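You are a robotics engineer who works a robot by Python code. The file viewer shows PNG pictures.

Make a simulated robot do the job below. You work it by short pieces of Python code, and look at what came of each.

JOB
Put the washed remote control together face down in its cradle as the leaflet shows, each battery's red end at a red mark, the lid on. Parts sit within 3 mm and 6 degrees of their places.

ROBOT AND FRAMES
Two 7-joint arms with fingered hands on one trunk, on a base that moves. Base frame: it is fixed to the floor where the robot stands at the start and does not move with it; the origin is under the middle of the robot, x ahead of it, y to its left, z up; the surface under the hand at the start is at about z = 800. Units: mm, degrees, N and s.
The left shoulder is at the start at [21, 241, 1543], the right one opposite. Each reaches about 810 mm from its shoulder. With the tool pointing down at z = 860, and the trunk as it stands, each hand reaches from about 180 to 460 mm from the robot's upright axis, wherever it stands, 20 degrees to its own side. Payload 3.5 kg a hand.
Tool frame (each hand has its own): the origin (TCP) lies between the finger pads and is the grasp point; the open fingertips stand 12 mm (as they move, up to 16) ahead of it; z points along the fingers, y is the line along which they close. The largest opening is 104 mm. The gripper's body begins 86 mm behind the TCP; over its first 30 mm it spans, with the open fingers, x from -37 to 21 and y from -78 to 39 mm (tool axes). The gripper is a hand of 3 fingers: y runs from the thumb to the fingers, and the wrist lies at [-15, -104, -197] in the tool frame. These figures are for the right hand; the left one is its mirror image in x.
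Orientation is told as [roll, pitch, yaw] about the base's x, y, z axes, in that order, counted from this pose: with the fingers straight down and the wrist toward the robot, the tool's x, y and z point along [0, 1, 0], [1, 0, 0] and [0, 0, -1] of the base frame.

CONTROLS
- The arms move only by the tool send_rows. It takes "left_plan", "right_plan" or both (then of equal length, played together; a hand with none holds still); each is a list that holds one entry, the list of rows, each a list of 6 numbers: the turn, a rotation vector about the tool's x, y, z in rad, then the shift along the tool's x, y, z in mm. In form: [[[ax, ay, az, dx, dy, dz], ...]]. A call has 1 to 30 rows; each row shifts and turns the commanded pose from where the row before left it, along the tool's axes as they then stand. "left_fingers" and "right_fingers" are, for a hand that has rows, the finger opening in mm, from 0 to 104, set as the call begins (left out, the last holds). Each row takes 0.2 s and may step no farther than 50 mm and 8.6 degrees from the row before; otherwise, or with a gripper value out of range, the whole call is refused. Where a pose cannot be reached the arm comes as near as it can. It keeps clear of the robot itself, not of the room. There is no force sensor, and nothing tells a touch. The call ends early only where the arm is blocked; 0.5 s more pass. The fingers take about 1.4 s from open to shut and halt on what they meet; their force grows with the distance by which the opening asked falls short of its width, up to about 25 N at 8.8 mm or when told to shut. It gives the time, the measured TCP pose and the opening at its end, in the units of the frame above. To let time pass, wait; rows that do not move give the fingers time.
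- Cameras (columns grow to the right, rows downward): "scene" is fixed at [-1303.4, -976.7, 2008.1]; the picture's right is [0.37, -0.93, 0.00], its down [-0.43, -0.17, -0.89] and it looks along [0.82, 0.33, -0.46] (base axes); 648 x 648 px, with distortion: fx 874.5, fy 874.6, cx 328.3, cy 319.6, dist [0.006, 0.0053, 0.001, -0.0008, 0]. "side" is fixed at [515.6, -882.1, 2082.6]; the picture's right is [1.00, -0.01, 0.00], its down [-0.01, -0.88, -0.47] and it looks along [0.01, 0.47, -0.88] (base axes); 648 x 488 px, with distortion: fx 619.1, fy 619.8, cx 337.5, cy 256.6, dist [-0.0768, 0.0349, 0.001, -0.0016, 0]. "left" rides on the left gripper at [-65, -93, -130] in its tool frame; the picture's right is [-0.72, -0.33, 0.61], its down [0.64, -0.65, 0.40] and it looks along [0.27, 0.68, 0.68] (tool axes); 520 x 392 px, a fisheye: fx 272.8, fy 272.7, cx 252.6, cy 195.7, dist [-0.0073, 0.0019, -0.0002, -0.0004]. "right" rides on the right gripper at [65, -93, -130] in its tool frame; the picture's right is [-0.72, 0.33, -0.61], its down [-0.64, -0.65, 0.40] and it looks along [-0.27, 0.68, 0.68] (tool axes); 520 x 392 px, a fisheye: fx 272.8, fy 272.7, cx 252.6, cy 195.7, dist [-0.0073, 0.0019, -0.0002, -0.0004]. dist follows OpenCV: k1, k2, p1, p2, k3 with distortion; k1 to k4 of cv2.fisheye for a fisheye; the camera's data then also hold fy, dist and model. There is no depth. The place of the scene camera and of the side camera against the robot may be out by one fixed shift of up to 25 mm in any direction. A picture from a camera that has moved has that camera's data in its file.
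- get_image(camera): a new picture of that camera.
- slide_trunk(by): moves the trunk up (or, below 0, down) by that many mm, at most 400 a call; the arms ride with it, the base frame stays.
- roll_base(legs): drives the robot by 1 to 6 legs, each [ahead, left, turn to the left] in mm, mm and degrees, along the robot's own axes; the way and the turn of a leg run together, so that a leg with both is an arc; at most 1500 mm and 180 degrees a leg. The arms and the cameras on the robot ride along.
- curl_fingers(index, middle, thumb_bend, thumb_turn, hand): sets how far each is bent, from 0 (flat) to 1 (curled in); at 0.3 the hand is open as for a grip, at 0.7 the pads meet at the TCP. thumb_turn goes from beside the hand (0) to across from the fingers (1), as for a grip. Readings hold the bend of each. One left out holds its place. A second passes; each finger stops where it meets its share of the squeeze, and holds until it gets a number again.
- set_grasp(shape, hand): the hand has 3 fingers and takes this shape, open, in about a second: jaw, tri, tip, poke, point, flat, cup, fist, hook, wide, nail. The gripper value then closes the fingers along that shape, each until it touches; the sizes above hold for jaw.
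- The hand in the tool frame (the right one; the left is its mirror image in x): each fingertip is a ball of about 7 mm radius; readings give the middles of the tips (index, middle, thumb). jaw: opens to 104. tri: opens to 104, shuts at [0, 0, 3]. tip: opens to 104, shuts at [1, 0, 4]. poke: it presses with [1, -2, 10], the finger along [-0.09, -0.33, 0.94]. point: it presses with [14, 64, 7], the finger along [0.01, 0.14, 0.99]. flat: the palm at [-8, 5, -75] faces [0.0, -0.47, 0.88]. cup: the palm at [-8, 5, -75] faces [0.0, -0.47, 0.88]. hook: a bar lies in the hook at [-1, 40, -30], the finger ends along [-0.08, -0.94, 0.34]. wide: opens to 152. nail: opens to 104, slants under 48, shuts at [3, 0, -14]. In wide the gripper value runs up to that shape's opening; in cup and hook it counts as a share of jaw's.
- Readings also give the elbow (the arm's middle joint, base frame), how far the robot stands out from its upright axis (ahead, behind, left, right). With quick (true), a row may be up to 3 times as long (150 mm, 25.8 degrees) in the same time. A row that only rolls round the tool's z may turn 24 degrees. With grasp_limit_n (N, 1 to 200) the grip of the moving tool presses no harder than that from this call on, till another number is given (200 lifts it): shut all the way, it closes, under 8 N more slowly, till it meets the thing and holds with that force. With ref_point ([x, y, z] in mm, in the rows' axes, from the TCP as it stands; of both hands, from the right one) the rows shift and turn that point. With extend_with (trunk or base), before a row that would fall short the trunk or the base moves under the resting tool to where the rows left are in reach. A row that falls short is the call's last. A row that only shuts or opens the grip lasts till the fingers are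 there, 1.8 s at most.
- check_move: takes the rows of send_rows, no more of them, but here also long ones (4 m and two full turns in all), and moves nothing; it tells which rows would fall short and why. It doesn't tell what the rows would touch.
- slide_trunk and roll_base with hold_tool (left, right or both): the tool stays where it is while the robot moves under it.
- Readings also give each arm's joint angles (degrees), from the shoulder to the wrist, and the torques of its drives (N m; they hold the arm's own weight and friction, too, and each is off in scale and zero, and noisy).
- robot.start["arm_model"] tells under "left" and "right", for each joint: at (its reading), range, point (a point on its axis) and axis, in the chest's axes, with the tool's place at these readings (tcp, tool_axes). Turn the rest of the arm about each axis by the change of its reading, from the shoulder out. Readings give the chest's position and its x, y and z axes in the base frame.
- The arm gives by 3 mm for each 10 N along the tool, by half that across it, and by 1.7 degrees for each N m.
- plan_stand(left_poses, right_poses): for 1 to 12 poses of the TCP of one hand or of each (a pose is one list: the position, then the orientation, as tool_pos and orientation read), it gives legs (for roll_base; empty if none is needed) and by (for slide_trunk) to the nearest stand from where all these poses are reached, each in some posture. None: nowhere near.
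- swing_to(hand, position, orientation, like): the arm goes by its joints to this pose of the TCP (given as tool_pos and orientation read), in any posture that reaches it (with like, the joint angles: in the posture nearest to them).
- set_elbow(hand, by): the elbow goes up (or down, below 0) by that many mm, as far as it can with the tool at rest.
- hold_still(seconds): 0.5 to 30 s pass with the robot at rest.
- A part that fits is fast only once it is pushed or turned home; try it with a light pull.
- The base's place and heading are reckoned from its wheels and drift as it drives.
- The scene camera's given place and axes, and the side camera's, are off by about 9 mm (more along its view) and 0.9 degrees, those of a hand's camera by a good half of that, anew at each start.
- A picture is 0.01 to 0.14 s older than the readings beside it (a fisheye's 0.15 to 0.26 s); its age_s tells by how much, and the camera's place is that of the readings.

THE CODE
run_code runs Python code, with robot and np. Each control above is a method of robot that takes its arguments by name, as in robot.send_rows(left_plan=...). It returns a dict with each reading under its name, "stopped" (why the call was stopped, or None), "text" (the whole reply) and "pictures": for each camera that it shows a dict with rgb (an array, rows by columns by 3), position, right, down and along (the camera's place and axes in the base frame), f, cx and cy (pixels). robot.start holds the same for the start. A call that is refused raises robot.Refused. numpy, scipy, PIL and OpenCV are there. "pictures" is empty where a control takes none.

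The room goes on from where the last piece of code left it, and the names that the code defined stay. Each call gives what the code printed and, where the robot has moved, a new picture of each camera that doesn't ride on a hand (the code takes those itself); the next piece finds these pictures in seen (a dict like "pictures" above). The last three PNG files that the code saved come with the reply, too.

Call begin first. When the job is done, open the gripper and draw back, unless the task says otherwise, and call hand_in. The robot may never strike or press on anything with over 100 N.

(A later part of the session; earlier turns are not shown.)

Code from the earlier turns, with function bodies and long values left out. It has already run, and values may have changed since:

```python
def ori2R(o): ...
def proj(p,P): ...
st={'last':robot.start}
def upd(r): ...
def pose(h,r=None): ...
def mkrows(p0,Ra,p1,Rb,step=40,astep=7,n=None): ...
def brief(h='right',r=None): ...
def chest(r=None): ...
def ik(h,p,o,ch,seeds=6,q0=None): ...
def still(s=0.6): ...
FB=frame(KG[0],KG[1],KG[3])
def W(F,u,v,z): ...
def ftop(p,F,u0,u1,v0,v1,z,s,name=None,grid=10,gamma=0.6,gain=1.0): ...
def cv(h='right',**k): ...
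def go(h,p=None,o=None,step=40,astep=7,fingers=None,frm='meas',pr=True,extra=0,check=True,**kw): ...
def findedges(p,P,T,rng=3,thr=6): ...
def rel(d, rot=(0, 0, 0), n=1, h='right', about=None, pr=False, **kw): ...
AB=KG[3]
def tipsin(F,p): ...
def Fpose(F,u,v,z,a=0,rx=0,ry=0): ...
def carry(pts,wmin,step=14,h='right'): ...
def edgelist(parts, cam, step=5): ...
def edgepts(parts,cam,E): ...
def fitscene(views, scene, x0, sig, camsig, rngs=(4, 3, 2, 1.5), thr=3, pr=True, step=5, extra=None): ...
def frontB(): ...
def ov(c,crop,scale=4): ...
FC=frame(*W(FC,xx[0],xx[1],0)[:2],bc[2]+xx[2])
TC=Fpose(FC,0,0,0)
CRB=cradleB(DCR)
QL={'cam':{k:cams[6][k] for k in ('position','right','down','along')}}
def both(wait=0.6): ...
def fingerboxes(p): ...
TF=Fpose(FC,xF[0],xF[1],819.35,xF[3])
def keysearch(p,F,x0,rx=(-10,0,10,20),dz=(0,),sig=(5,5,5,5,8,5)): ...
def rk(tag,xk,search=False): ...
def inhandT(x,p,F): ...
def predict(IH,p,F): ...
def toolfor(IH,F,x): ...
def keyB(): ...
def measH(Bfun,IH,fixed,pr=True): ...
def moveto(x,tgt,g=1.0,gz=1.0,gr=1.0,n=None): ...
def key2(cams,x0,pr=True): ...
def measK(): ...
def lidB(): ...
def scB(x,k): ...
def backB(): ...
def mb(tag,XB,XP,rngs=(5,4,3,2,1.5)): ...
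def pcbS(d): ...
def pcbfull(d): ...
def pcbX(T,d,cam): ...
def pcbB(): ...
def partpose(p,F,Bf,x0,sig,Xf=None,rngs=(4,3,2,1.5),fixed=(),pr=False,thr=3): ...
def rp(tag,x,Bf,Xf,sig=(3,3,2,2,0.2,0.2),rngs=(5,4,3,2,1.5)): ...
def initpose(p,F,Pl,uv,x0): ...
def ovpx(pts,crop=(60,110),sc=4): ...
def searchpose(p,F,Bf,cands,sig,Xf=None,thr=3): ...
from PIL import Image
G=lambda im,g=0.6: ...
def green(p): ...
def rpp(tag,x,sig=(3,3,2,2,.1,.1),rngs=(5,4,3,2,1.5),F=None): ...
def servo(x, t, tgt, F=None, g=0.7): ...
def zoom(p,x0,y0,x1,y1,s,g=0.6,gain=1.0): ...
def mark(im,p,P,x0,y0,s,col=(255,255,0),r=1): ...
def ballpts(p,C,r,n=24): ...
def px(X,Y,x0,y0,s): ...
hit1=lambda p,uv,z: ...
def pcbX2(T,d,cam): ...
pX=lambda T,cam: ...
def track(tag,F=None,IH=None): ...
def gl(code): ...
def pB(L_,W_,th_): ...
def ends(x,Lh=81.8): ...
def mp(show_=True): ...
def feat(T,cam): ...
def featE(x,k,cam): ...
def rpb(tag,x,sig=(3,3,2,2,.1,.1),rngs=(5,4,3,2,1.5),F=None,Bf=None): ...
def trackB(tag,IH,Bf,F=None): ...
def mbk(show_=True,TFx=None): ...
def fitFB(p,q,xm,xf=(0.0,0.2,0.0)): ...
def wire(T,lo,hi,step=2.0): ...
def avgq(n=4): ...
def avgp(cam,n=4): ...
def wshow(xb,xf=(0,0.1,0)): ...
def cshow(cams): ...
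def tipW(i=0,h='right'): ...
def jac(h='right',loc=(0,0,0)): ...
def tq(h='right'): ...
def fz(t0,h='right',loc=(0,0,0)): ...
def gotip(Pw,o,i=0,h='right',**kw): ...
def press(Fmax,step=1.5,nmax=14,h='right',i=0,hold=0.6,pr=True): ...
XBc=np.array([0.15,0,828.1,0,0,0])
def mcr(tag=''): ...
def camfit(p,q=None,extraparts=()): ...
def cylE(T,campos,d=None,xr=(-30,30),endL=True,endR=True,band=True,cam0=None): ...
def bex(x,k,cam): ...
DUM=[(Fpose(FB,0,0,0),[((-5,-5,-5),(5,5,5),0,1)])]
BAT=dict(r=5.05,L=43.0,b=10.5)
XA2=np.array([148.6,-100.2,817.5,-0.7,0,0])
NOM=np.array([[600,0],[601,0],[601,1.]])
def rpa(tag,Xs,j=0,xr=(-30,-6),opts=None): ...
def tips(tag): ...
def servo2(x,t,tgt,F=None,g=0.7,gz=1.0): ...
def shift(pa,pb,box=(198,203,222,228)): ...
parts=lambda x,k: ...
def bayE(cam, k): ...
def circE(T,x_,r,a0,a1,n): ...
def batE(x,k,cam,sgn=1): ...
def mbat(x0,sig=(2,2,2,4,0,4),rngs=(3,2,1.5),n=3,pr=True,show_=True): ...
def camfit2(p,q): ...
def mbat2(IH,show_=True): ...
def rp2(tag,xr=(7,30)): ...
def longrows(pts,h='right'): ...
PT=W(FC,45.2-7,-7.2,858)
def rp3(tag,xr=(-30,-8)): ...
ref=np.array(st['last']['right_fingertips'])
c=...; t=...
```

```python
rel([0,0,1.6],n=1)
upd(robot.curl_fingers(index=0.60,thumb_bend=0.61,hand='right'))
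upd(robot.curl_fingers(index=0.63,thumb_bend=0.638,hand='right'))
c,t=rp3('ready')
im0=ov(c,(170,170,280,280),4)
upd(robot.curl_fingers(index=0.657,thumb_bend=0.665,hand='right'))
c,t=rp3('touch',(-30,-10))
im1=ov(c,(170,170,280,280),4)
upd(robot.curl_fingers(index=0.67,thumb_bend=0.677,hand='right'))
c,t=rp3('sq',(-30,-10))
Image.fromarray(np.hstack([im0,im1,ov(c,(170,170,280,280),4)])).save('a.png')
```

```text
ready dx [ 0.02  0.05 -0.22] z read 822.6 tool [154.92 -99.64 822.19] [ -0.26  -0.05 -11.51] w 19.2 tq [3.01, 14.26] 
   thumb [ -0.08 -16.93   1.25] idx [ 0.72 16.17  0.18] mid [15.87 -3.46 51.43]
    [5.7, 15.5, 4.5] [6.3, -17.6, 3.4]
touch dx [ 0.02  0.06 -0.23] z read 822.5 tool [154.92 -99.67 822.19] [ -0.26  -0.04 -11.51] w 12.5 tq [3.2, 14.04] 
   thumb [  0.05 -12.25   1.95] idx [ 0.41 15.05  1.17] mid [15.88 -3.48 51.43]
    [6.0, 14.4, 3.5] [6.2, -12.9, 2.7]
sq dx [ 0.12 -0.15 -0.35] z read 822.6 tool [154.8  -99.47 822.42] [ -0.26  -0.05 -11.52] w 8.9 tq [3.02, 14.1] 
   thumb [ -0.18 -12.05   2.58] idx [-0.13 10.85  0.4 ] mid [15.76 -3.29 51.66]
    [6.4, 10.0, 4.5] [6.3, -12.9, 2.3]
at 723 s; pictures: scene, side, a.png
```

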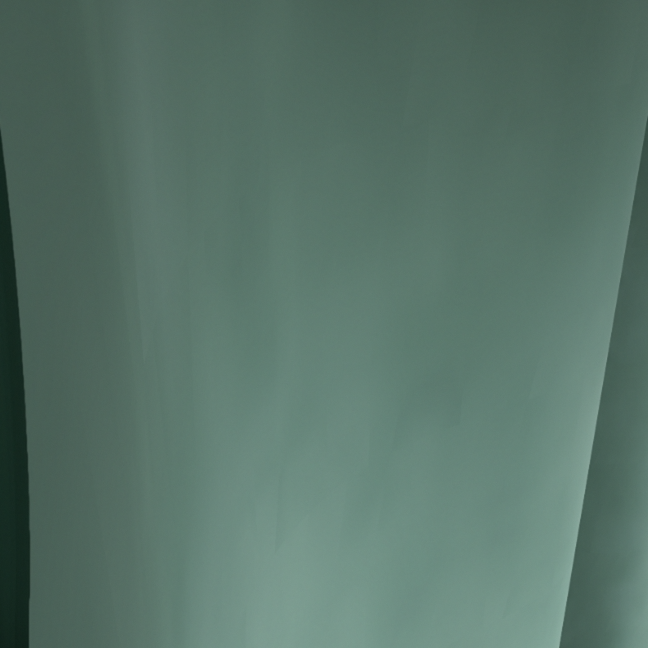

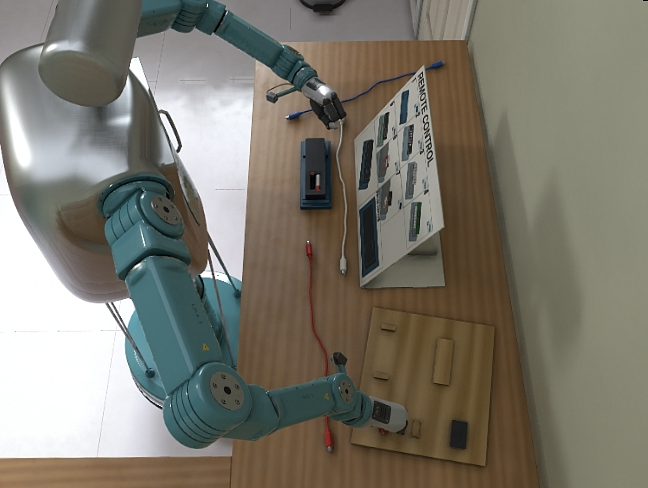

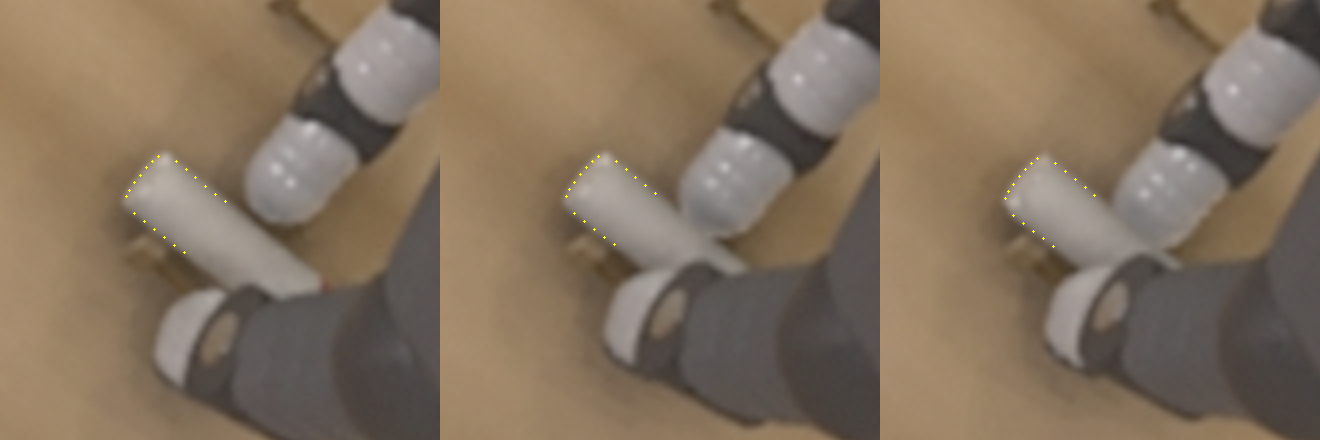

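```python
upd(robot.curl_fingers(index=0.678,thumb_bend=0.685,hand='right'));still(0.8);tips('sq2')
p1=avgp(cv(keep=False),2)
rel([0,0,5],n=4)
p2=avgp(cv(keep=False),2);tips('lift');print(shift(p1,p2))
still(1.5);p3=cv(keep=False);print(shift(p2,p3))
Image.fromarray(np.hstack([zoom(p1,170,170,280,280,6),zoom(p2,170,170,280,280,6)])).save('a.png');brief()
```

```text
sq2 [0.69, 0.93, 0.7, 0.97] [[5.1, 7.9, 4.2], [-9.8, -4.0, -46.7], [7.6, -13.8, 5.9]] 7.3
lift [0.67, 0.93, 0.69, 0.97] [[6.7, 11.6, 4.0], [-9.8, -4.0, -46.7], [8.0, -11.1, 4.2]] 6.9
(np.float64(-0.25), np.float64(0.25), 0.99)
(np.float64(0.0), np.float64(0.0), 1.0)
right t 728.8 pos [601.6, -577.7, 825.3] ori [-0.1, -0.1, -11.5] w 6.9 stopped None
at 729 s; pictures: scene, side, a.png
```

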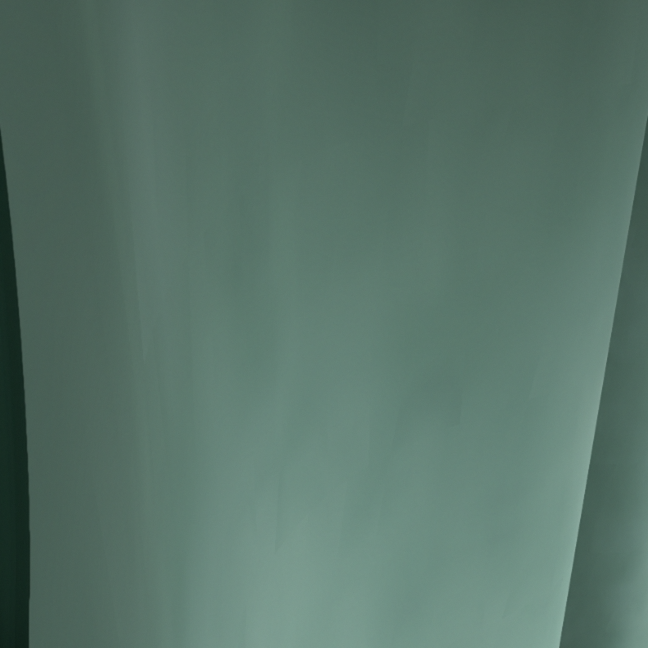

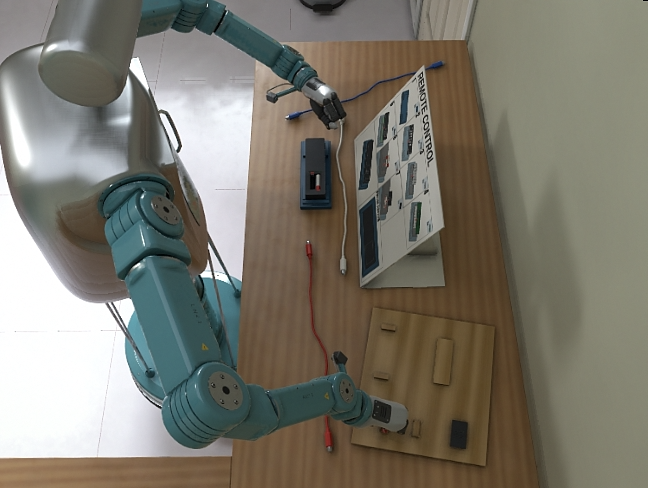

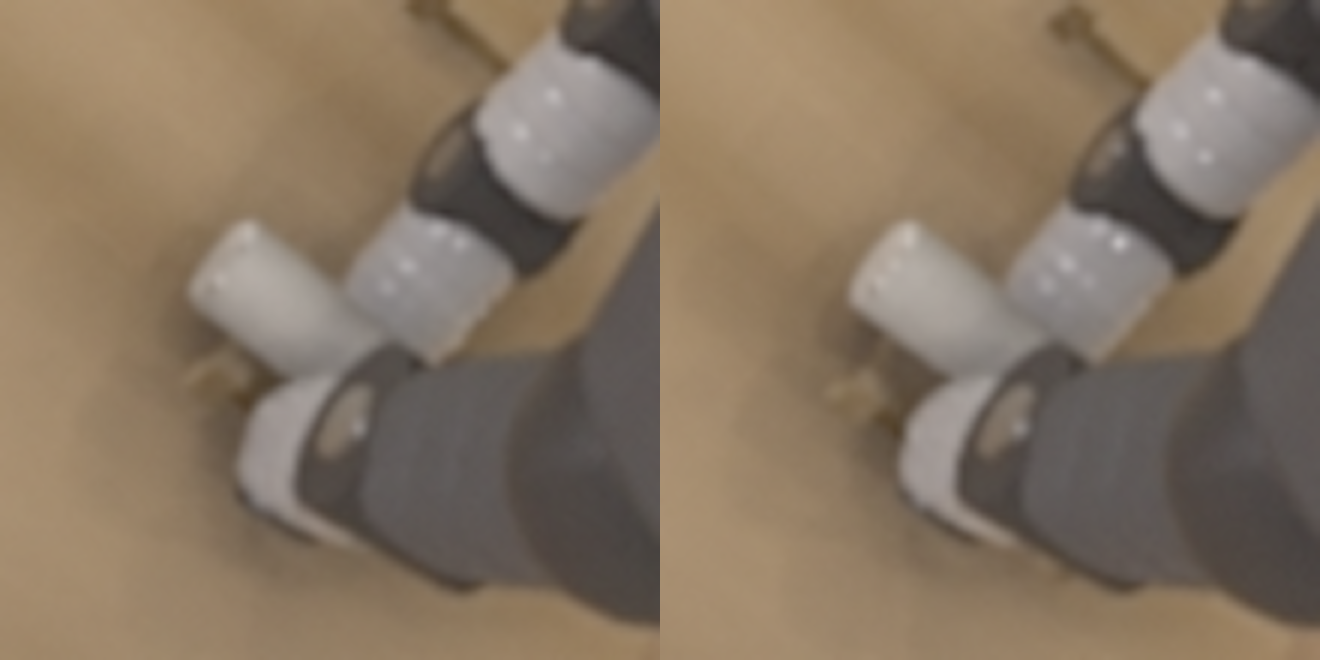

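```python
rel([0,0,12],n=4);p3=cv(keep=False);print(shift(p2,p3));tips('')
still(2.0);p3=cv(keep=False);print(shift(p2,p3));tips('')
assert abs(shift(p2,p3)[0])+abs(shift(p2,p3)[1])<1.1
rel([0,0,20],n=4)
carry([([550,-480,860],[0,0,-5]),([505,-380,860],[0,0,0])],5,step=16)
p3=cv(keep=False);print(shift(p2,p3),st['last']['right_joint angles'])
carry([([485,-260,860],[0,0,0])],5,step=16)
p4=cv(keep=False);print(shift(p2,p4),st['last']['right_joint angles']);tips('')
Image.fromarray(np.hstack([zoom(p3,170,170,280,280,6),zoom(p4,170,170,280,280,6)])).save('a.png')
q_=st['last']['right_joint angles']
for yw in range(0,181,20):
    s=ik('right',[485,-260,860],[0,0,yw],chest(),seeds=1,q0=q_);q_=s[0];print(yw,s)
```

```text
(np.float64(-0.25), np.float64(0.0), 0.99)
 [0.67, 0.93, 0.69, 0.97] [[6.7, 11.6, 4.0], [-9.8, -4.0, -46.7], [8.0, -11.1, 4.2]] 6.9
(np.float64(-0.25), np.float64(0.0), 0.99)
 [0.67, 0.93, 0.69, 0.97] [[6.7, 11.6, 4.0], [-9.8, -4.0, -46.7], [8.0, -11.1, 4.2]] 6.9
right t 736.1 pos [549.8, -482.0, 860.0] ori [-0.2, -0.3, -5.1] w 6.9 stopped None
right t 738.0 pos [503.2, -381.3, 861.8] ori [0.2, 0.1, 0.2] w 6.9 stopped None
(np.float64(-0.5), np.float64(-0.5), 0.93) [39.5, 86.7, -81.5, 137.7, 7.9, -63.8, 102.0]
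right t 740.5 pos [485.2, -258.6, 858.8] ori [0.2, 0.2, 0.1] w 6.9 stopped None
(np.float64(-0.75), np.float64(-0.25), 0.92) [46.6, 59.8, -84.3, 137.1, 10.0, -90.3, 102.4]
 [0.67, 0.93, 0.69, 0.98] [[6.7, 11.6, 4.0], [-9.8, -4.0, -46.7], [8.0, -11.1, 4.2]] 6.9
0 (array([ 24.,  56., -59., 137.,   5., -93.,  89.]), np.float64(0.0), array([ 366., -554., 1066.]))
20 (array([ 19.,  64., -54., 138.,   9., -73.,  73.]), np.float64(0.0), array([ 355., -585., 1095.]))
40 (array([ 18.,  70., -51., 135.,  19., -54.,  54.]), np.float64(0.0), array([ 353., -603., 1125.]))
60 (array([ 18.,  73., -48., 130.,  40., -41.,  23.]), np.float64(0.0), array([ 355., -609., 1140.]))
80 (array([ 23.,  72., -48., 123.,  69., -40., -17.]), np.float64(0.0), array([ 362., -605., 1140.]))
100 (array([ 25.,  67., -45., 116.,  88., -52., -49.]), np.float64(0.0), array([ 371., -590., 1121.]))
120 (array([ 38.,  64., -55., 108.,  98., -64., -70.]), np.float64(0.0), array([ 396., -568., 1119.]))
140 (array([ 52.,  60., -68., 102., 103., -73., -88.]), np.float64(0.0), array([ 426., -542., 1127.]))
160 (array([  63.,   54.,  -80.,   97.,  106.,  -81., -103.]), np.float64(0.0), array([ 453., -513., 1138.]))
180 (array([  71.,   49.,  -91.,   94.,  106.,  -87., -116.]), np.float64(0.0), array([ 474., -482., 1151.]))
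at 741 s; pictures: scene, side, a.png
```

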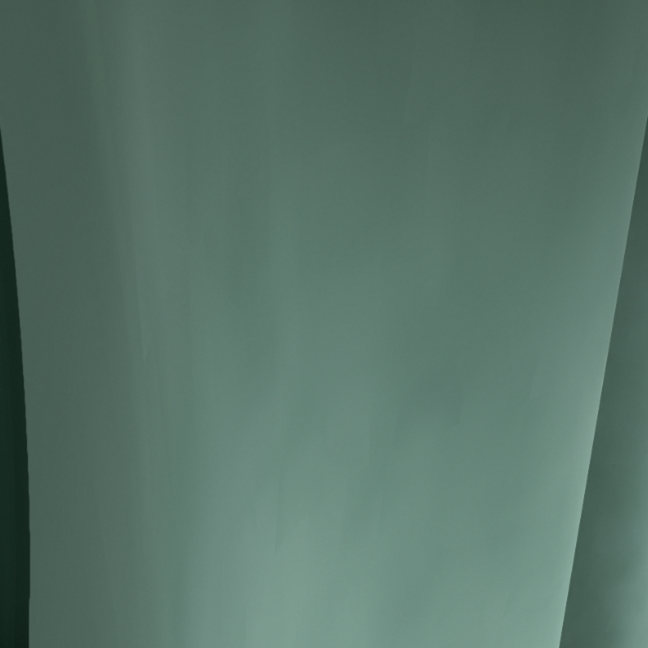

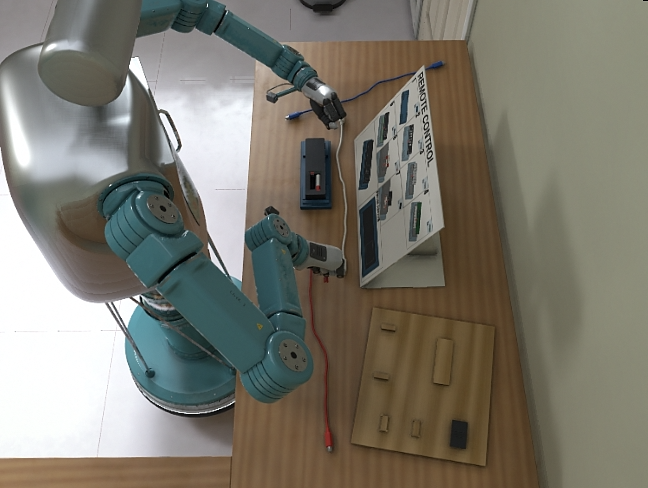

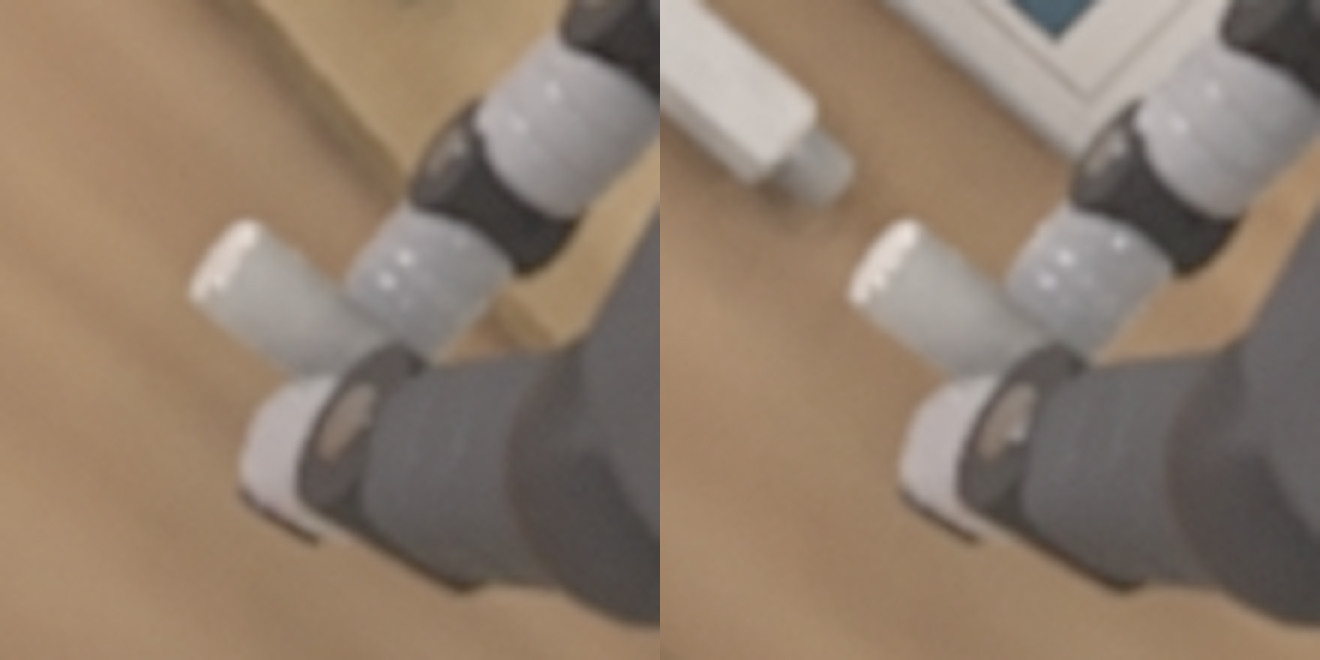

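```python
for k in range(2):
    rows=[[0,0,-np.radians(5),0,0,0]]*18
    assert 'every row is in reach' in robot.check_move(right_plan=[rows])['text']
    r=upd(robot.send_rows(right_plan=[rows]));brief();print(st['last']['right_joint angles'])
    assert not r['stopped']
p3=cv(keep=False);print(shift(p2,p3));tips('')
carry([([465,-130,872],[0,0,180])],5,step=14)
print(st['last']['right_joint angles'],st['last']['right_elbow'])
p4=cv(keep=False);print(shift(p2,p4))
Image.fromarray(zoom(p4,0,0,520,392,2)).save('a.png')
```

```text
right t 745.1 pos [487.3, -258.8, 860.3] ori [0.0, -0.3, 90.0] w 6.8 stopped None
[74.7, 73.8, -105.6, 118.6, 87.4, -28.0, -32.8]
right t 749.2 pos [487.7, -259.0, 860.3] ori [-0.2, 0.0, -179.9] w 6.8 stopped None
[79.1, 47.7, -101.9, 93.2, 111.6, -82.3, -118.9]
(np.float64(0.5), np.float64(-1.25), 0.82)
 [0.67, 0.93, 0.69, 0.98] [[6.7, 11.6, 4.0], [-9.8, -4.0, -46.7], [8.0, -11.1, 4.2]] 6.8
right t 752.1 pos [464.8, -130.0, 870.1] ori [0.0, -0.1, -180.0] w 6.8 stopped None
[80.3, 27.6, -100.4, 84.3, 114.8, -80.2, -107.8] [500.9, -371.3, 1161.6]
(np.float64(0.5), np.float64(-1.75), 0.81)
at 753 s; pictures: scene, side, a.png
```

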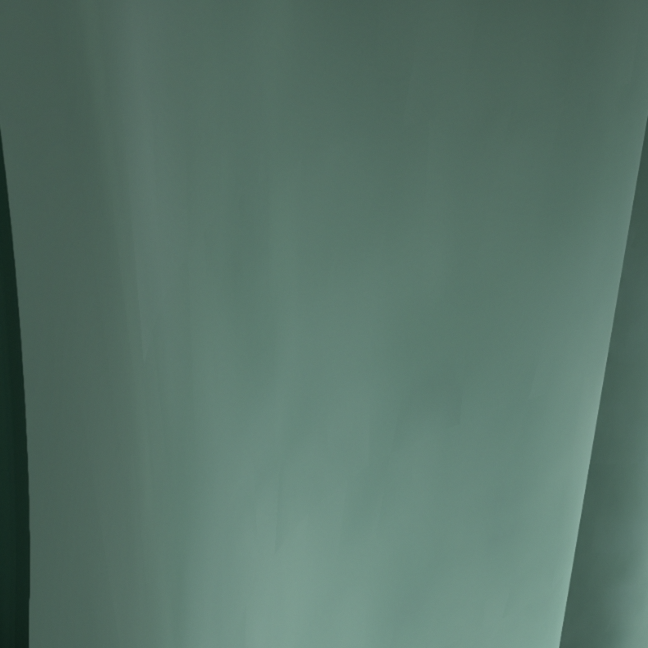

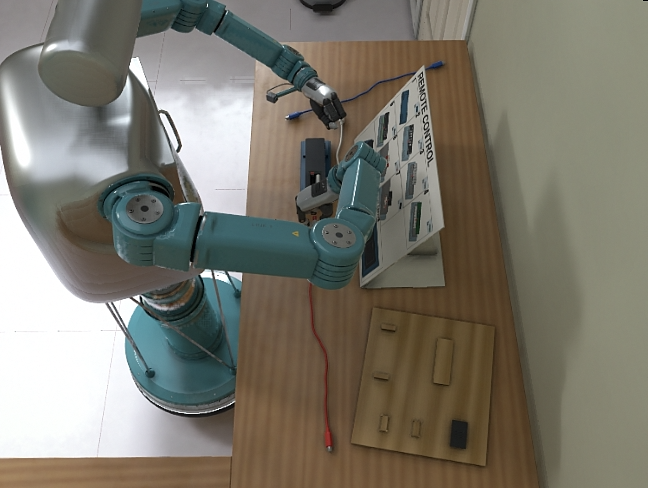

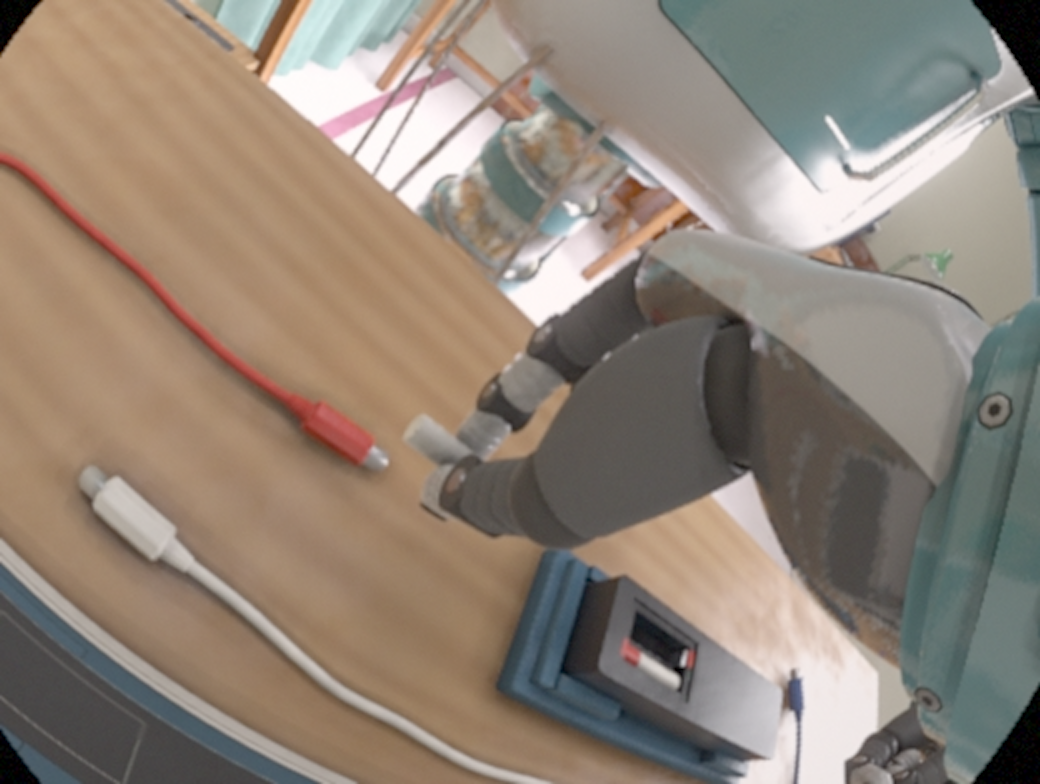

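```python
carry([(W(FC,38.3,-7,870),[0,0,180])],5,step=14)
print(st['last']['right_joint angles'])
p,q=both();cams=camfit2(p,q);print(cams[0]['dx'],cams[1]['dx'],tipsin(FC,cams[0]))
Image.fromarray(ov(cams[0],(100,110,400,392),3)).save('a.png');Image.fromarray(ov(cams[1],(280,40,520,392),3)).save('b.png')
```

```text
right t 755.2 pos [453.2, 11.2, 870.1] ori [0.4, 0.0, 180.0] w 6.8 stopped None
[78.1, -1.8, -96.7, 49.2, 115.8, -86.3, -111.2]
[ 0.01  0.01 -0.02  0.56  1.1   2.53] [ 0.01 -0.05  0.03 -0.02  0.11 -0.14] [[ 39.7  -21.4  864.  ]
 [ 22.98  -5.79 914.62]
 [ 41.05   1.3  863.82]]
at 756 s; pictures: scene, side, a.png, b.png
```

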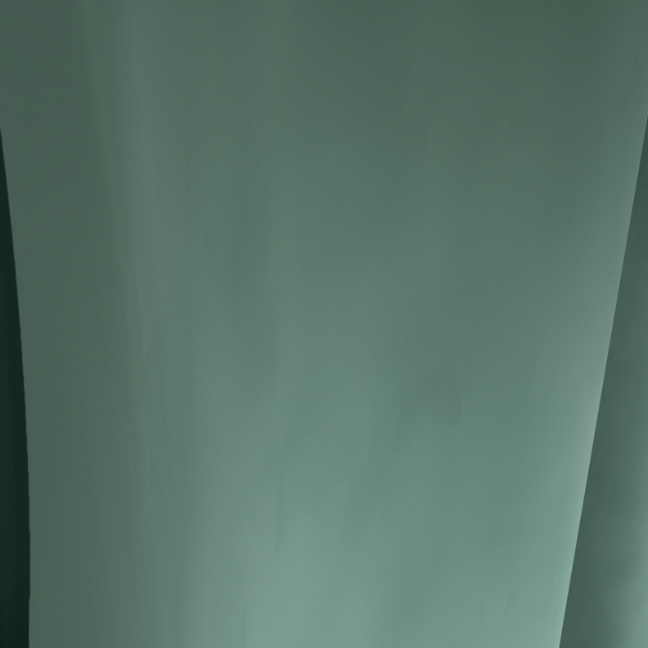

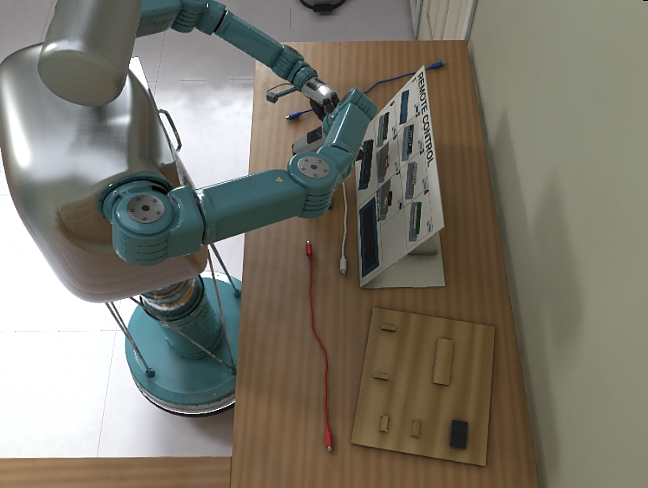

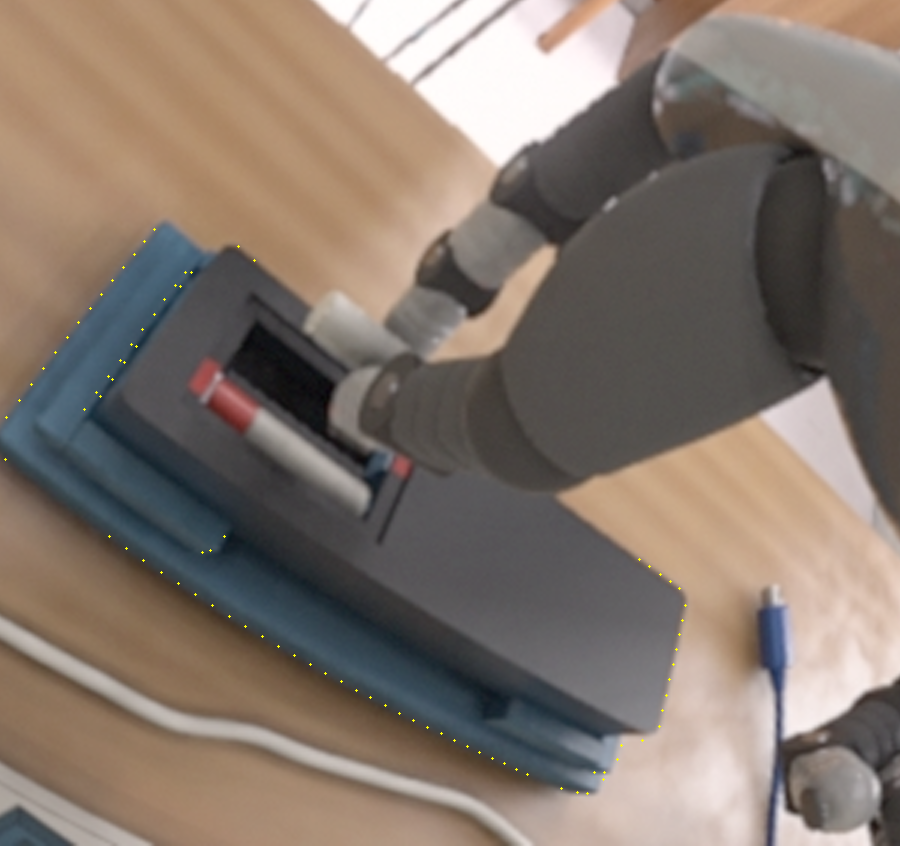

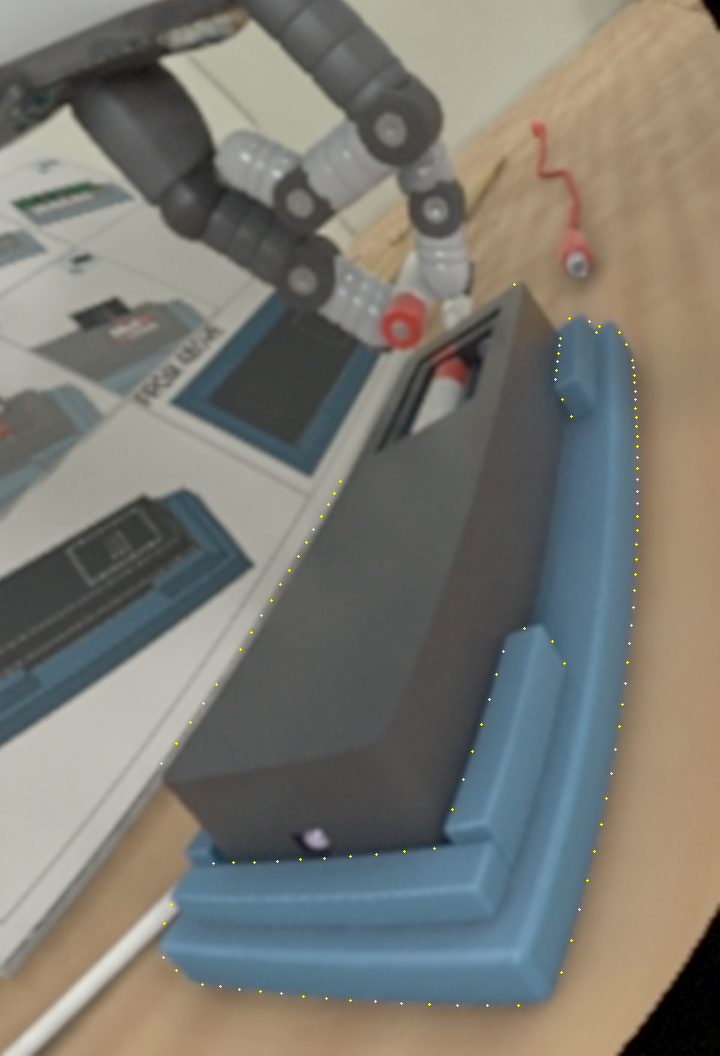

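```python
def batE2(x,k,cam):
    T=Fpose(FC,*x)
    if k==0:
        return cylE(T,cam['position'],xr=(-30,-9),endR=False,band=False,cam0=np.array([-60,0,0]))
    P1,D1=cylE(T,cam['position'],xr=(8,30),endL=False,endR=False,band=True)
    c=T[1].T@(cam['position']-T[0]);a0=np.arctan2(c[2],c[1])+np.pi
    P2,D2=circE(T,BAT['L']/2,BAT['r'],a0-1.4,a0+1.4,12)
    return np.vstack([P1,P2]),np.vstack([D1,D2])
def mbat3(x0=None,IH=None,sig=(1,1,1,.3,0,.3),rngs=(2,1.5)):
    p,q=both();cams=camfit2(p,q)
    if IH is not None: x0=predict(IH,cams[0],FC)
    pa=avgp(cams[0],3);pa['mask']=NOM;qa=avgq(3);qa['mask']=NOM
    x,cc=fitscene([pa,qa],lambda x,k:DUM,np.array(x0,float),sig,[(0,0),(0,0)],rngs=rngs,extra=batE2,pr=IH is None)
    t=tipsin(FC,cams[0])
    print('rigid',x0,'fit',x,'\n ends',ends(x,21.5).ravel(),'tips',t[[0,2]].ravel(),'mid',(t[0]+t[2])/2,st['last']['right_fingertips'][0],st['last']['right_fingertips'][2])
    ims=[]
    for c_ in cc:
        uv=proj(c_,W(FC,50,-5,x[2]-6)[None])[0].astype(int);box=(uv[0]-36,uv[1]-36,uv[0]+36,uv[1]+36)
        im=zoom(c_,*box,9,0.55,1.2);mark(im,c_,c_['pts'][c_['ok']],box[0],box[1],9,(0,255,0));ims.append(im)
    Image.fromarray(np.hstack(ims)).save('a.png')
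    ftop(pa,FC,10,80,-25,22,842.1,13,'b.png',gamma=0.5,gain=1.6,grid=5)
    return x,cams
xb,cams=mbat3([40.4,-10,863.9,180,0,0],sig=(2,1,1,4,0,4),rngs=(4,3,2,1.5))
```

```text
fit [ 40.06  -9.54 864.41 179.57   0.    -2.89] sd [0.12 0.23 0.27 0.66 0.   0.99] n 44 med 0.33
rigid [40.4, -10, 863.9, 180, 0, 0] fit [ 40.06  -9.54 864.41 179.57   0.    -2.89] 
 ends [ 61.53  -9.7  863.32  18.59  -9.38 865.49] tips [ 39.77 -21.29 864.15  41.12   1.41 863.97] mid [ 40.45  -9.94 864.06] [6.7, 11.6, 4.0] [8.0, -11.1, 4.2]
at 756 s; pictures: scene, side, a.png, b.png
```

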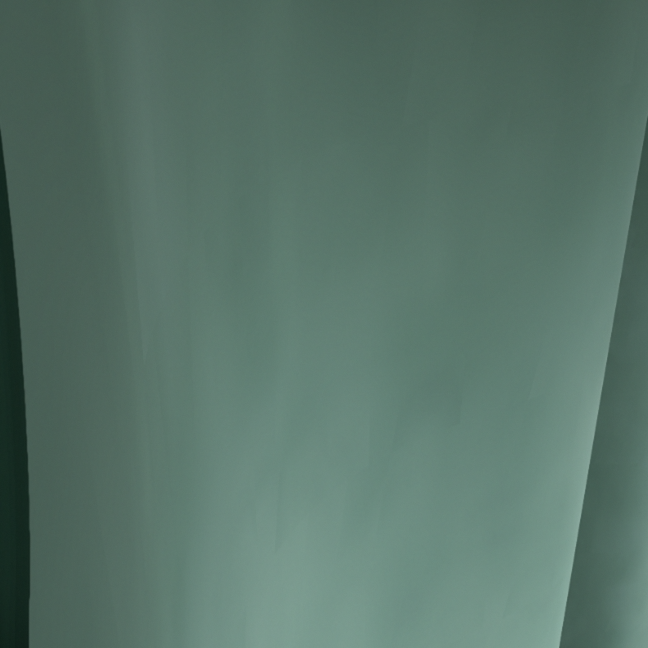

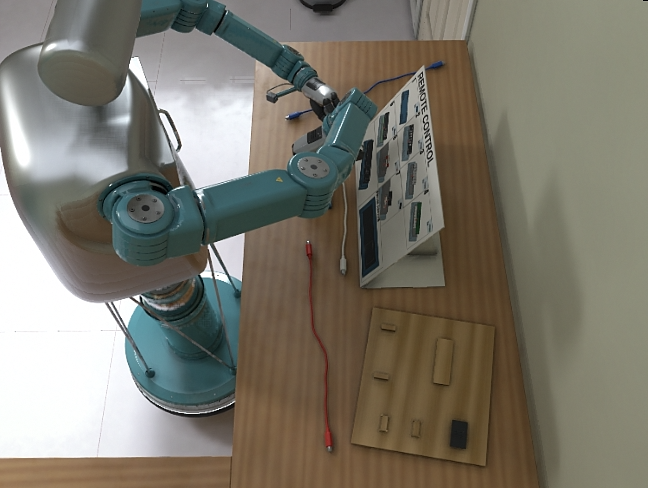

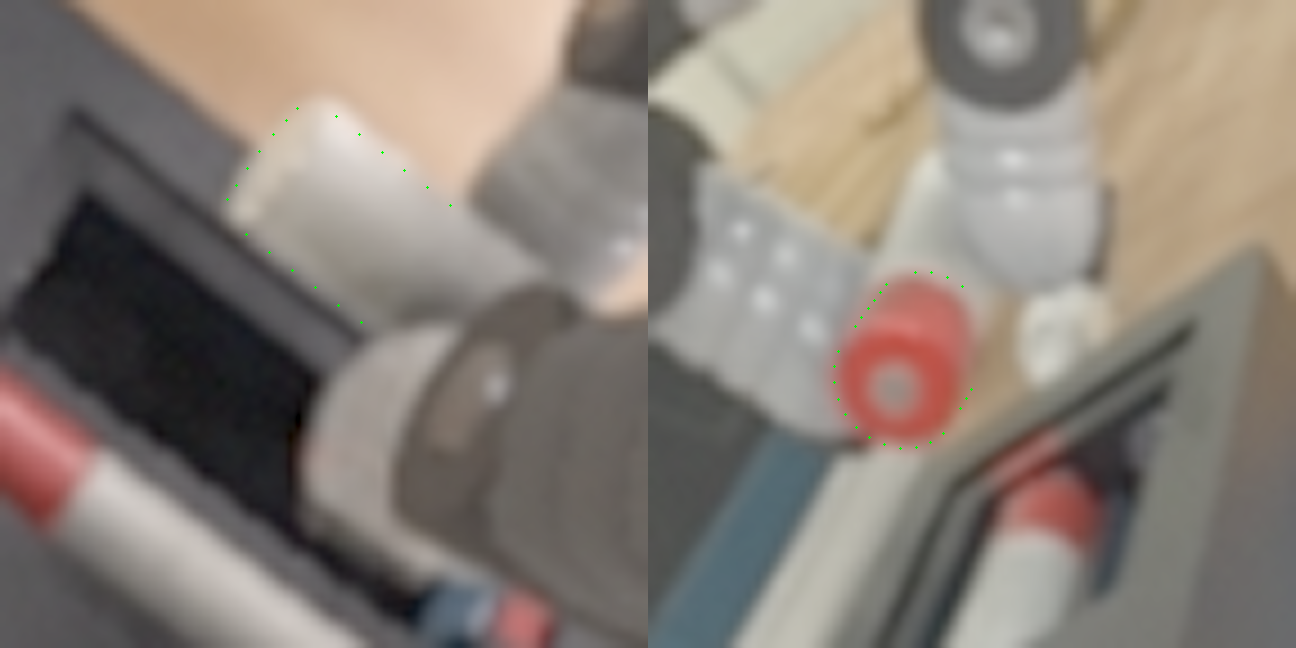

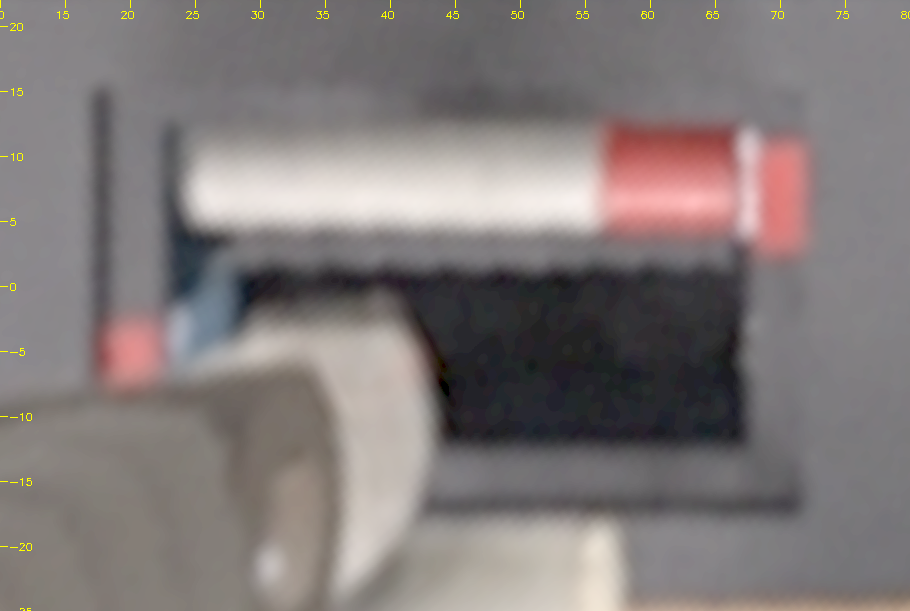

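```python
IHA=inhandT(xb,cams[0],FC)
moveto(xb,[45.0,-6.9,857,180,2,-0.5],n=4,g=0.9)
xb,cams=mbat3(IH=IHA,sig=(1,1,1,1,0,1))
```

```text
rigid [ 45.19  -4.66 857.13 179.92   1.7   -0.63] fit [ 45.24  -5.86 857.09 181.51   1.7   -1.38] 
 ends [ 66.72  -5.29 856.57  23.75  -6.43 857.61] tips [ 44.98 -16.41 857.21  46.2    6.28 856.4 ] mid [ 45.59  -5.07 856.8 ] [6.7, 11.6, 4.0] [8.0, -11.1, 4.2]
at 758 s; pictures: scene, side, a.png, b.png
```

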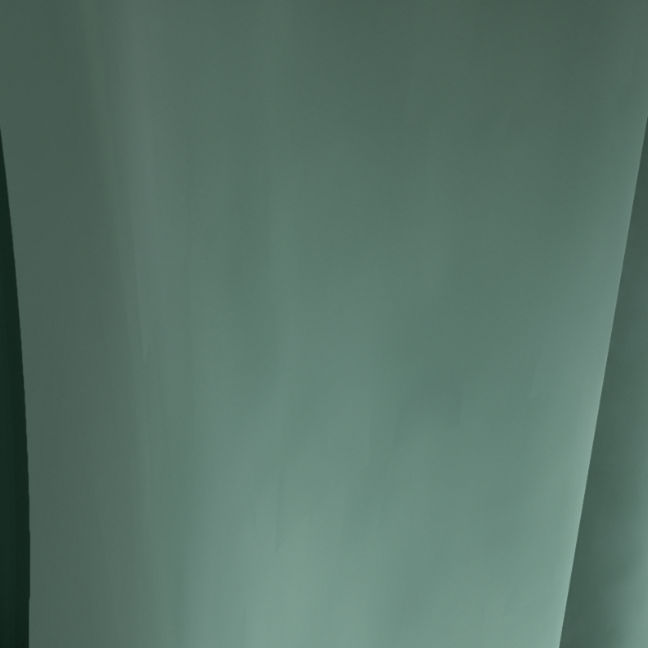

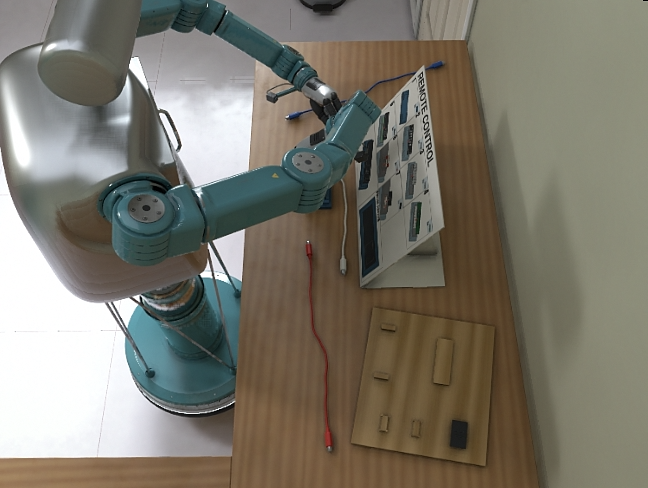

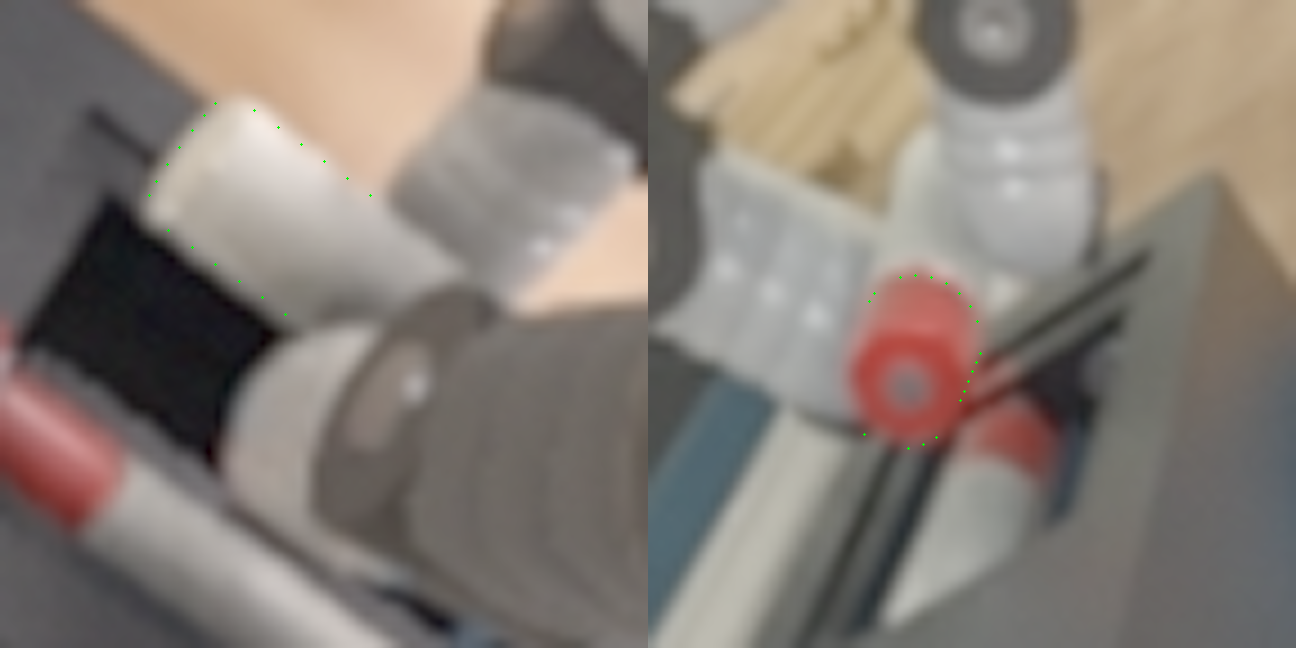

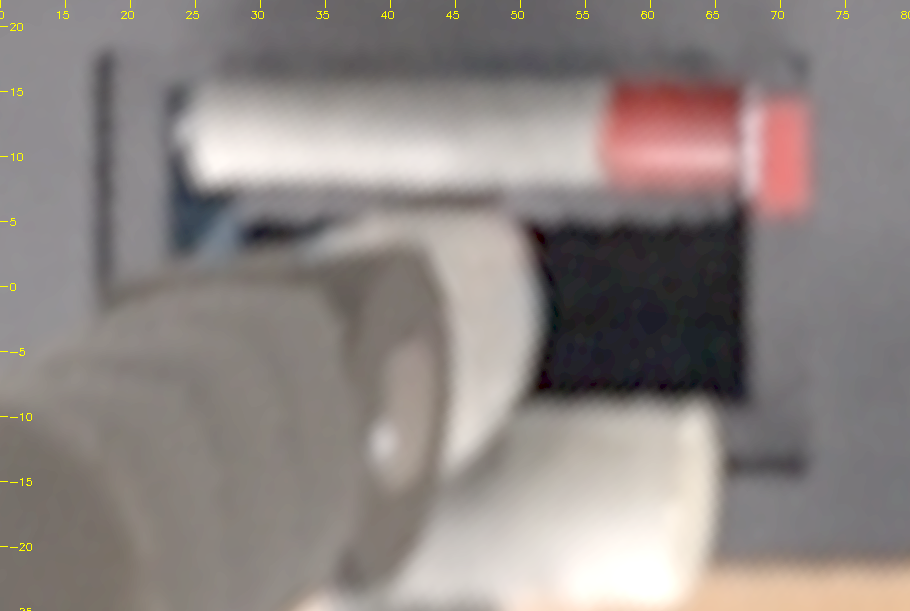

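```python
def camfit2(p,q,rngs=(7,5,4,3,2,1.5)):
    parts=lambda x,k:[(TC,CRB),(Fpose(FC,*XBc),backB()),(TF,[(frontB()[0][0],frontB()[0][1],0.3,0)]),fingerboxes(p),(Fpose(FC,45,0,855),[((-30,-22,-11),(30,22,30),0,0)])]
    best=None
    for d0 in DX0:
        p_=dict(p);p_['position']=p['position']+d0
        _,cams=fitscene([p_,q],parts,np.zeros(0),np.zeros(0),[(0.08,1.5),(0.2,0.8)],rngs=rngs,pr=False)
        c=cams[0];E=edgelist(parts(0,0),c['position']);P_,D_=edgepts(parts(0,0),c['position'],E)
        e,n,ok=findedges(c,P_,D_,1.5,5);sc=(ok&(np.abs(((proj(c,P_)-e)*n).sum(1))<0.5)).sum()
        if best is None or sc>best[0]: best=(sc,cams)
        if len(DX0)>1: print('  cam',sc,c['position']-p['position'])
    cams=best[1]
    QL['cam']={k:cams[1][k] for k in ('position','right','down','along')}
    return cams
DX0=[np.zeros(3),np.array([-2.5,1.5,-1.5]),np.array([-3,0,0.])]
xb,cams=mbat3(IH=IHA,sig=(1,1,1,1,0,1))
Image.fromarray(ov(cams[0],(100,110,400,392),3)).save('c.png')
```

```text
cam 47 [-1.74  0.95 -1.13]
  cam 47 [-1.8   0.96 -1.14]
  cam 47 [-1.84  0.92 -1.12]
rigid [ 44.95  -7.75 857.22 179.9    1.75  -0.6 ] fit [ 45.11  -7.47 857.62 179.89   1.75   0.45] 
 ends [ 66.61  -7.51 857.79  23.61  -7.43 857.46] tips [ 44.74 -19.51 857.31  45.97   3.18 856.49] mid [ 45.35  -8.16 856.9 ] [6.7, 11.6, 4.0] [8.0, -11.1, 4.2]
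at 759 s; pictures: scene, side, a.png, b.png, c.png
```

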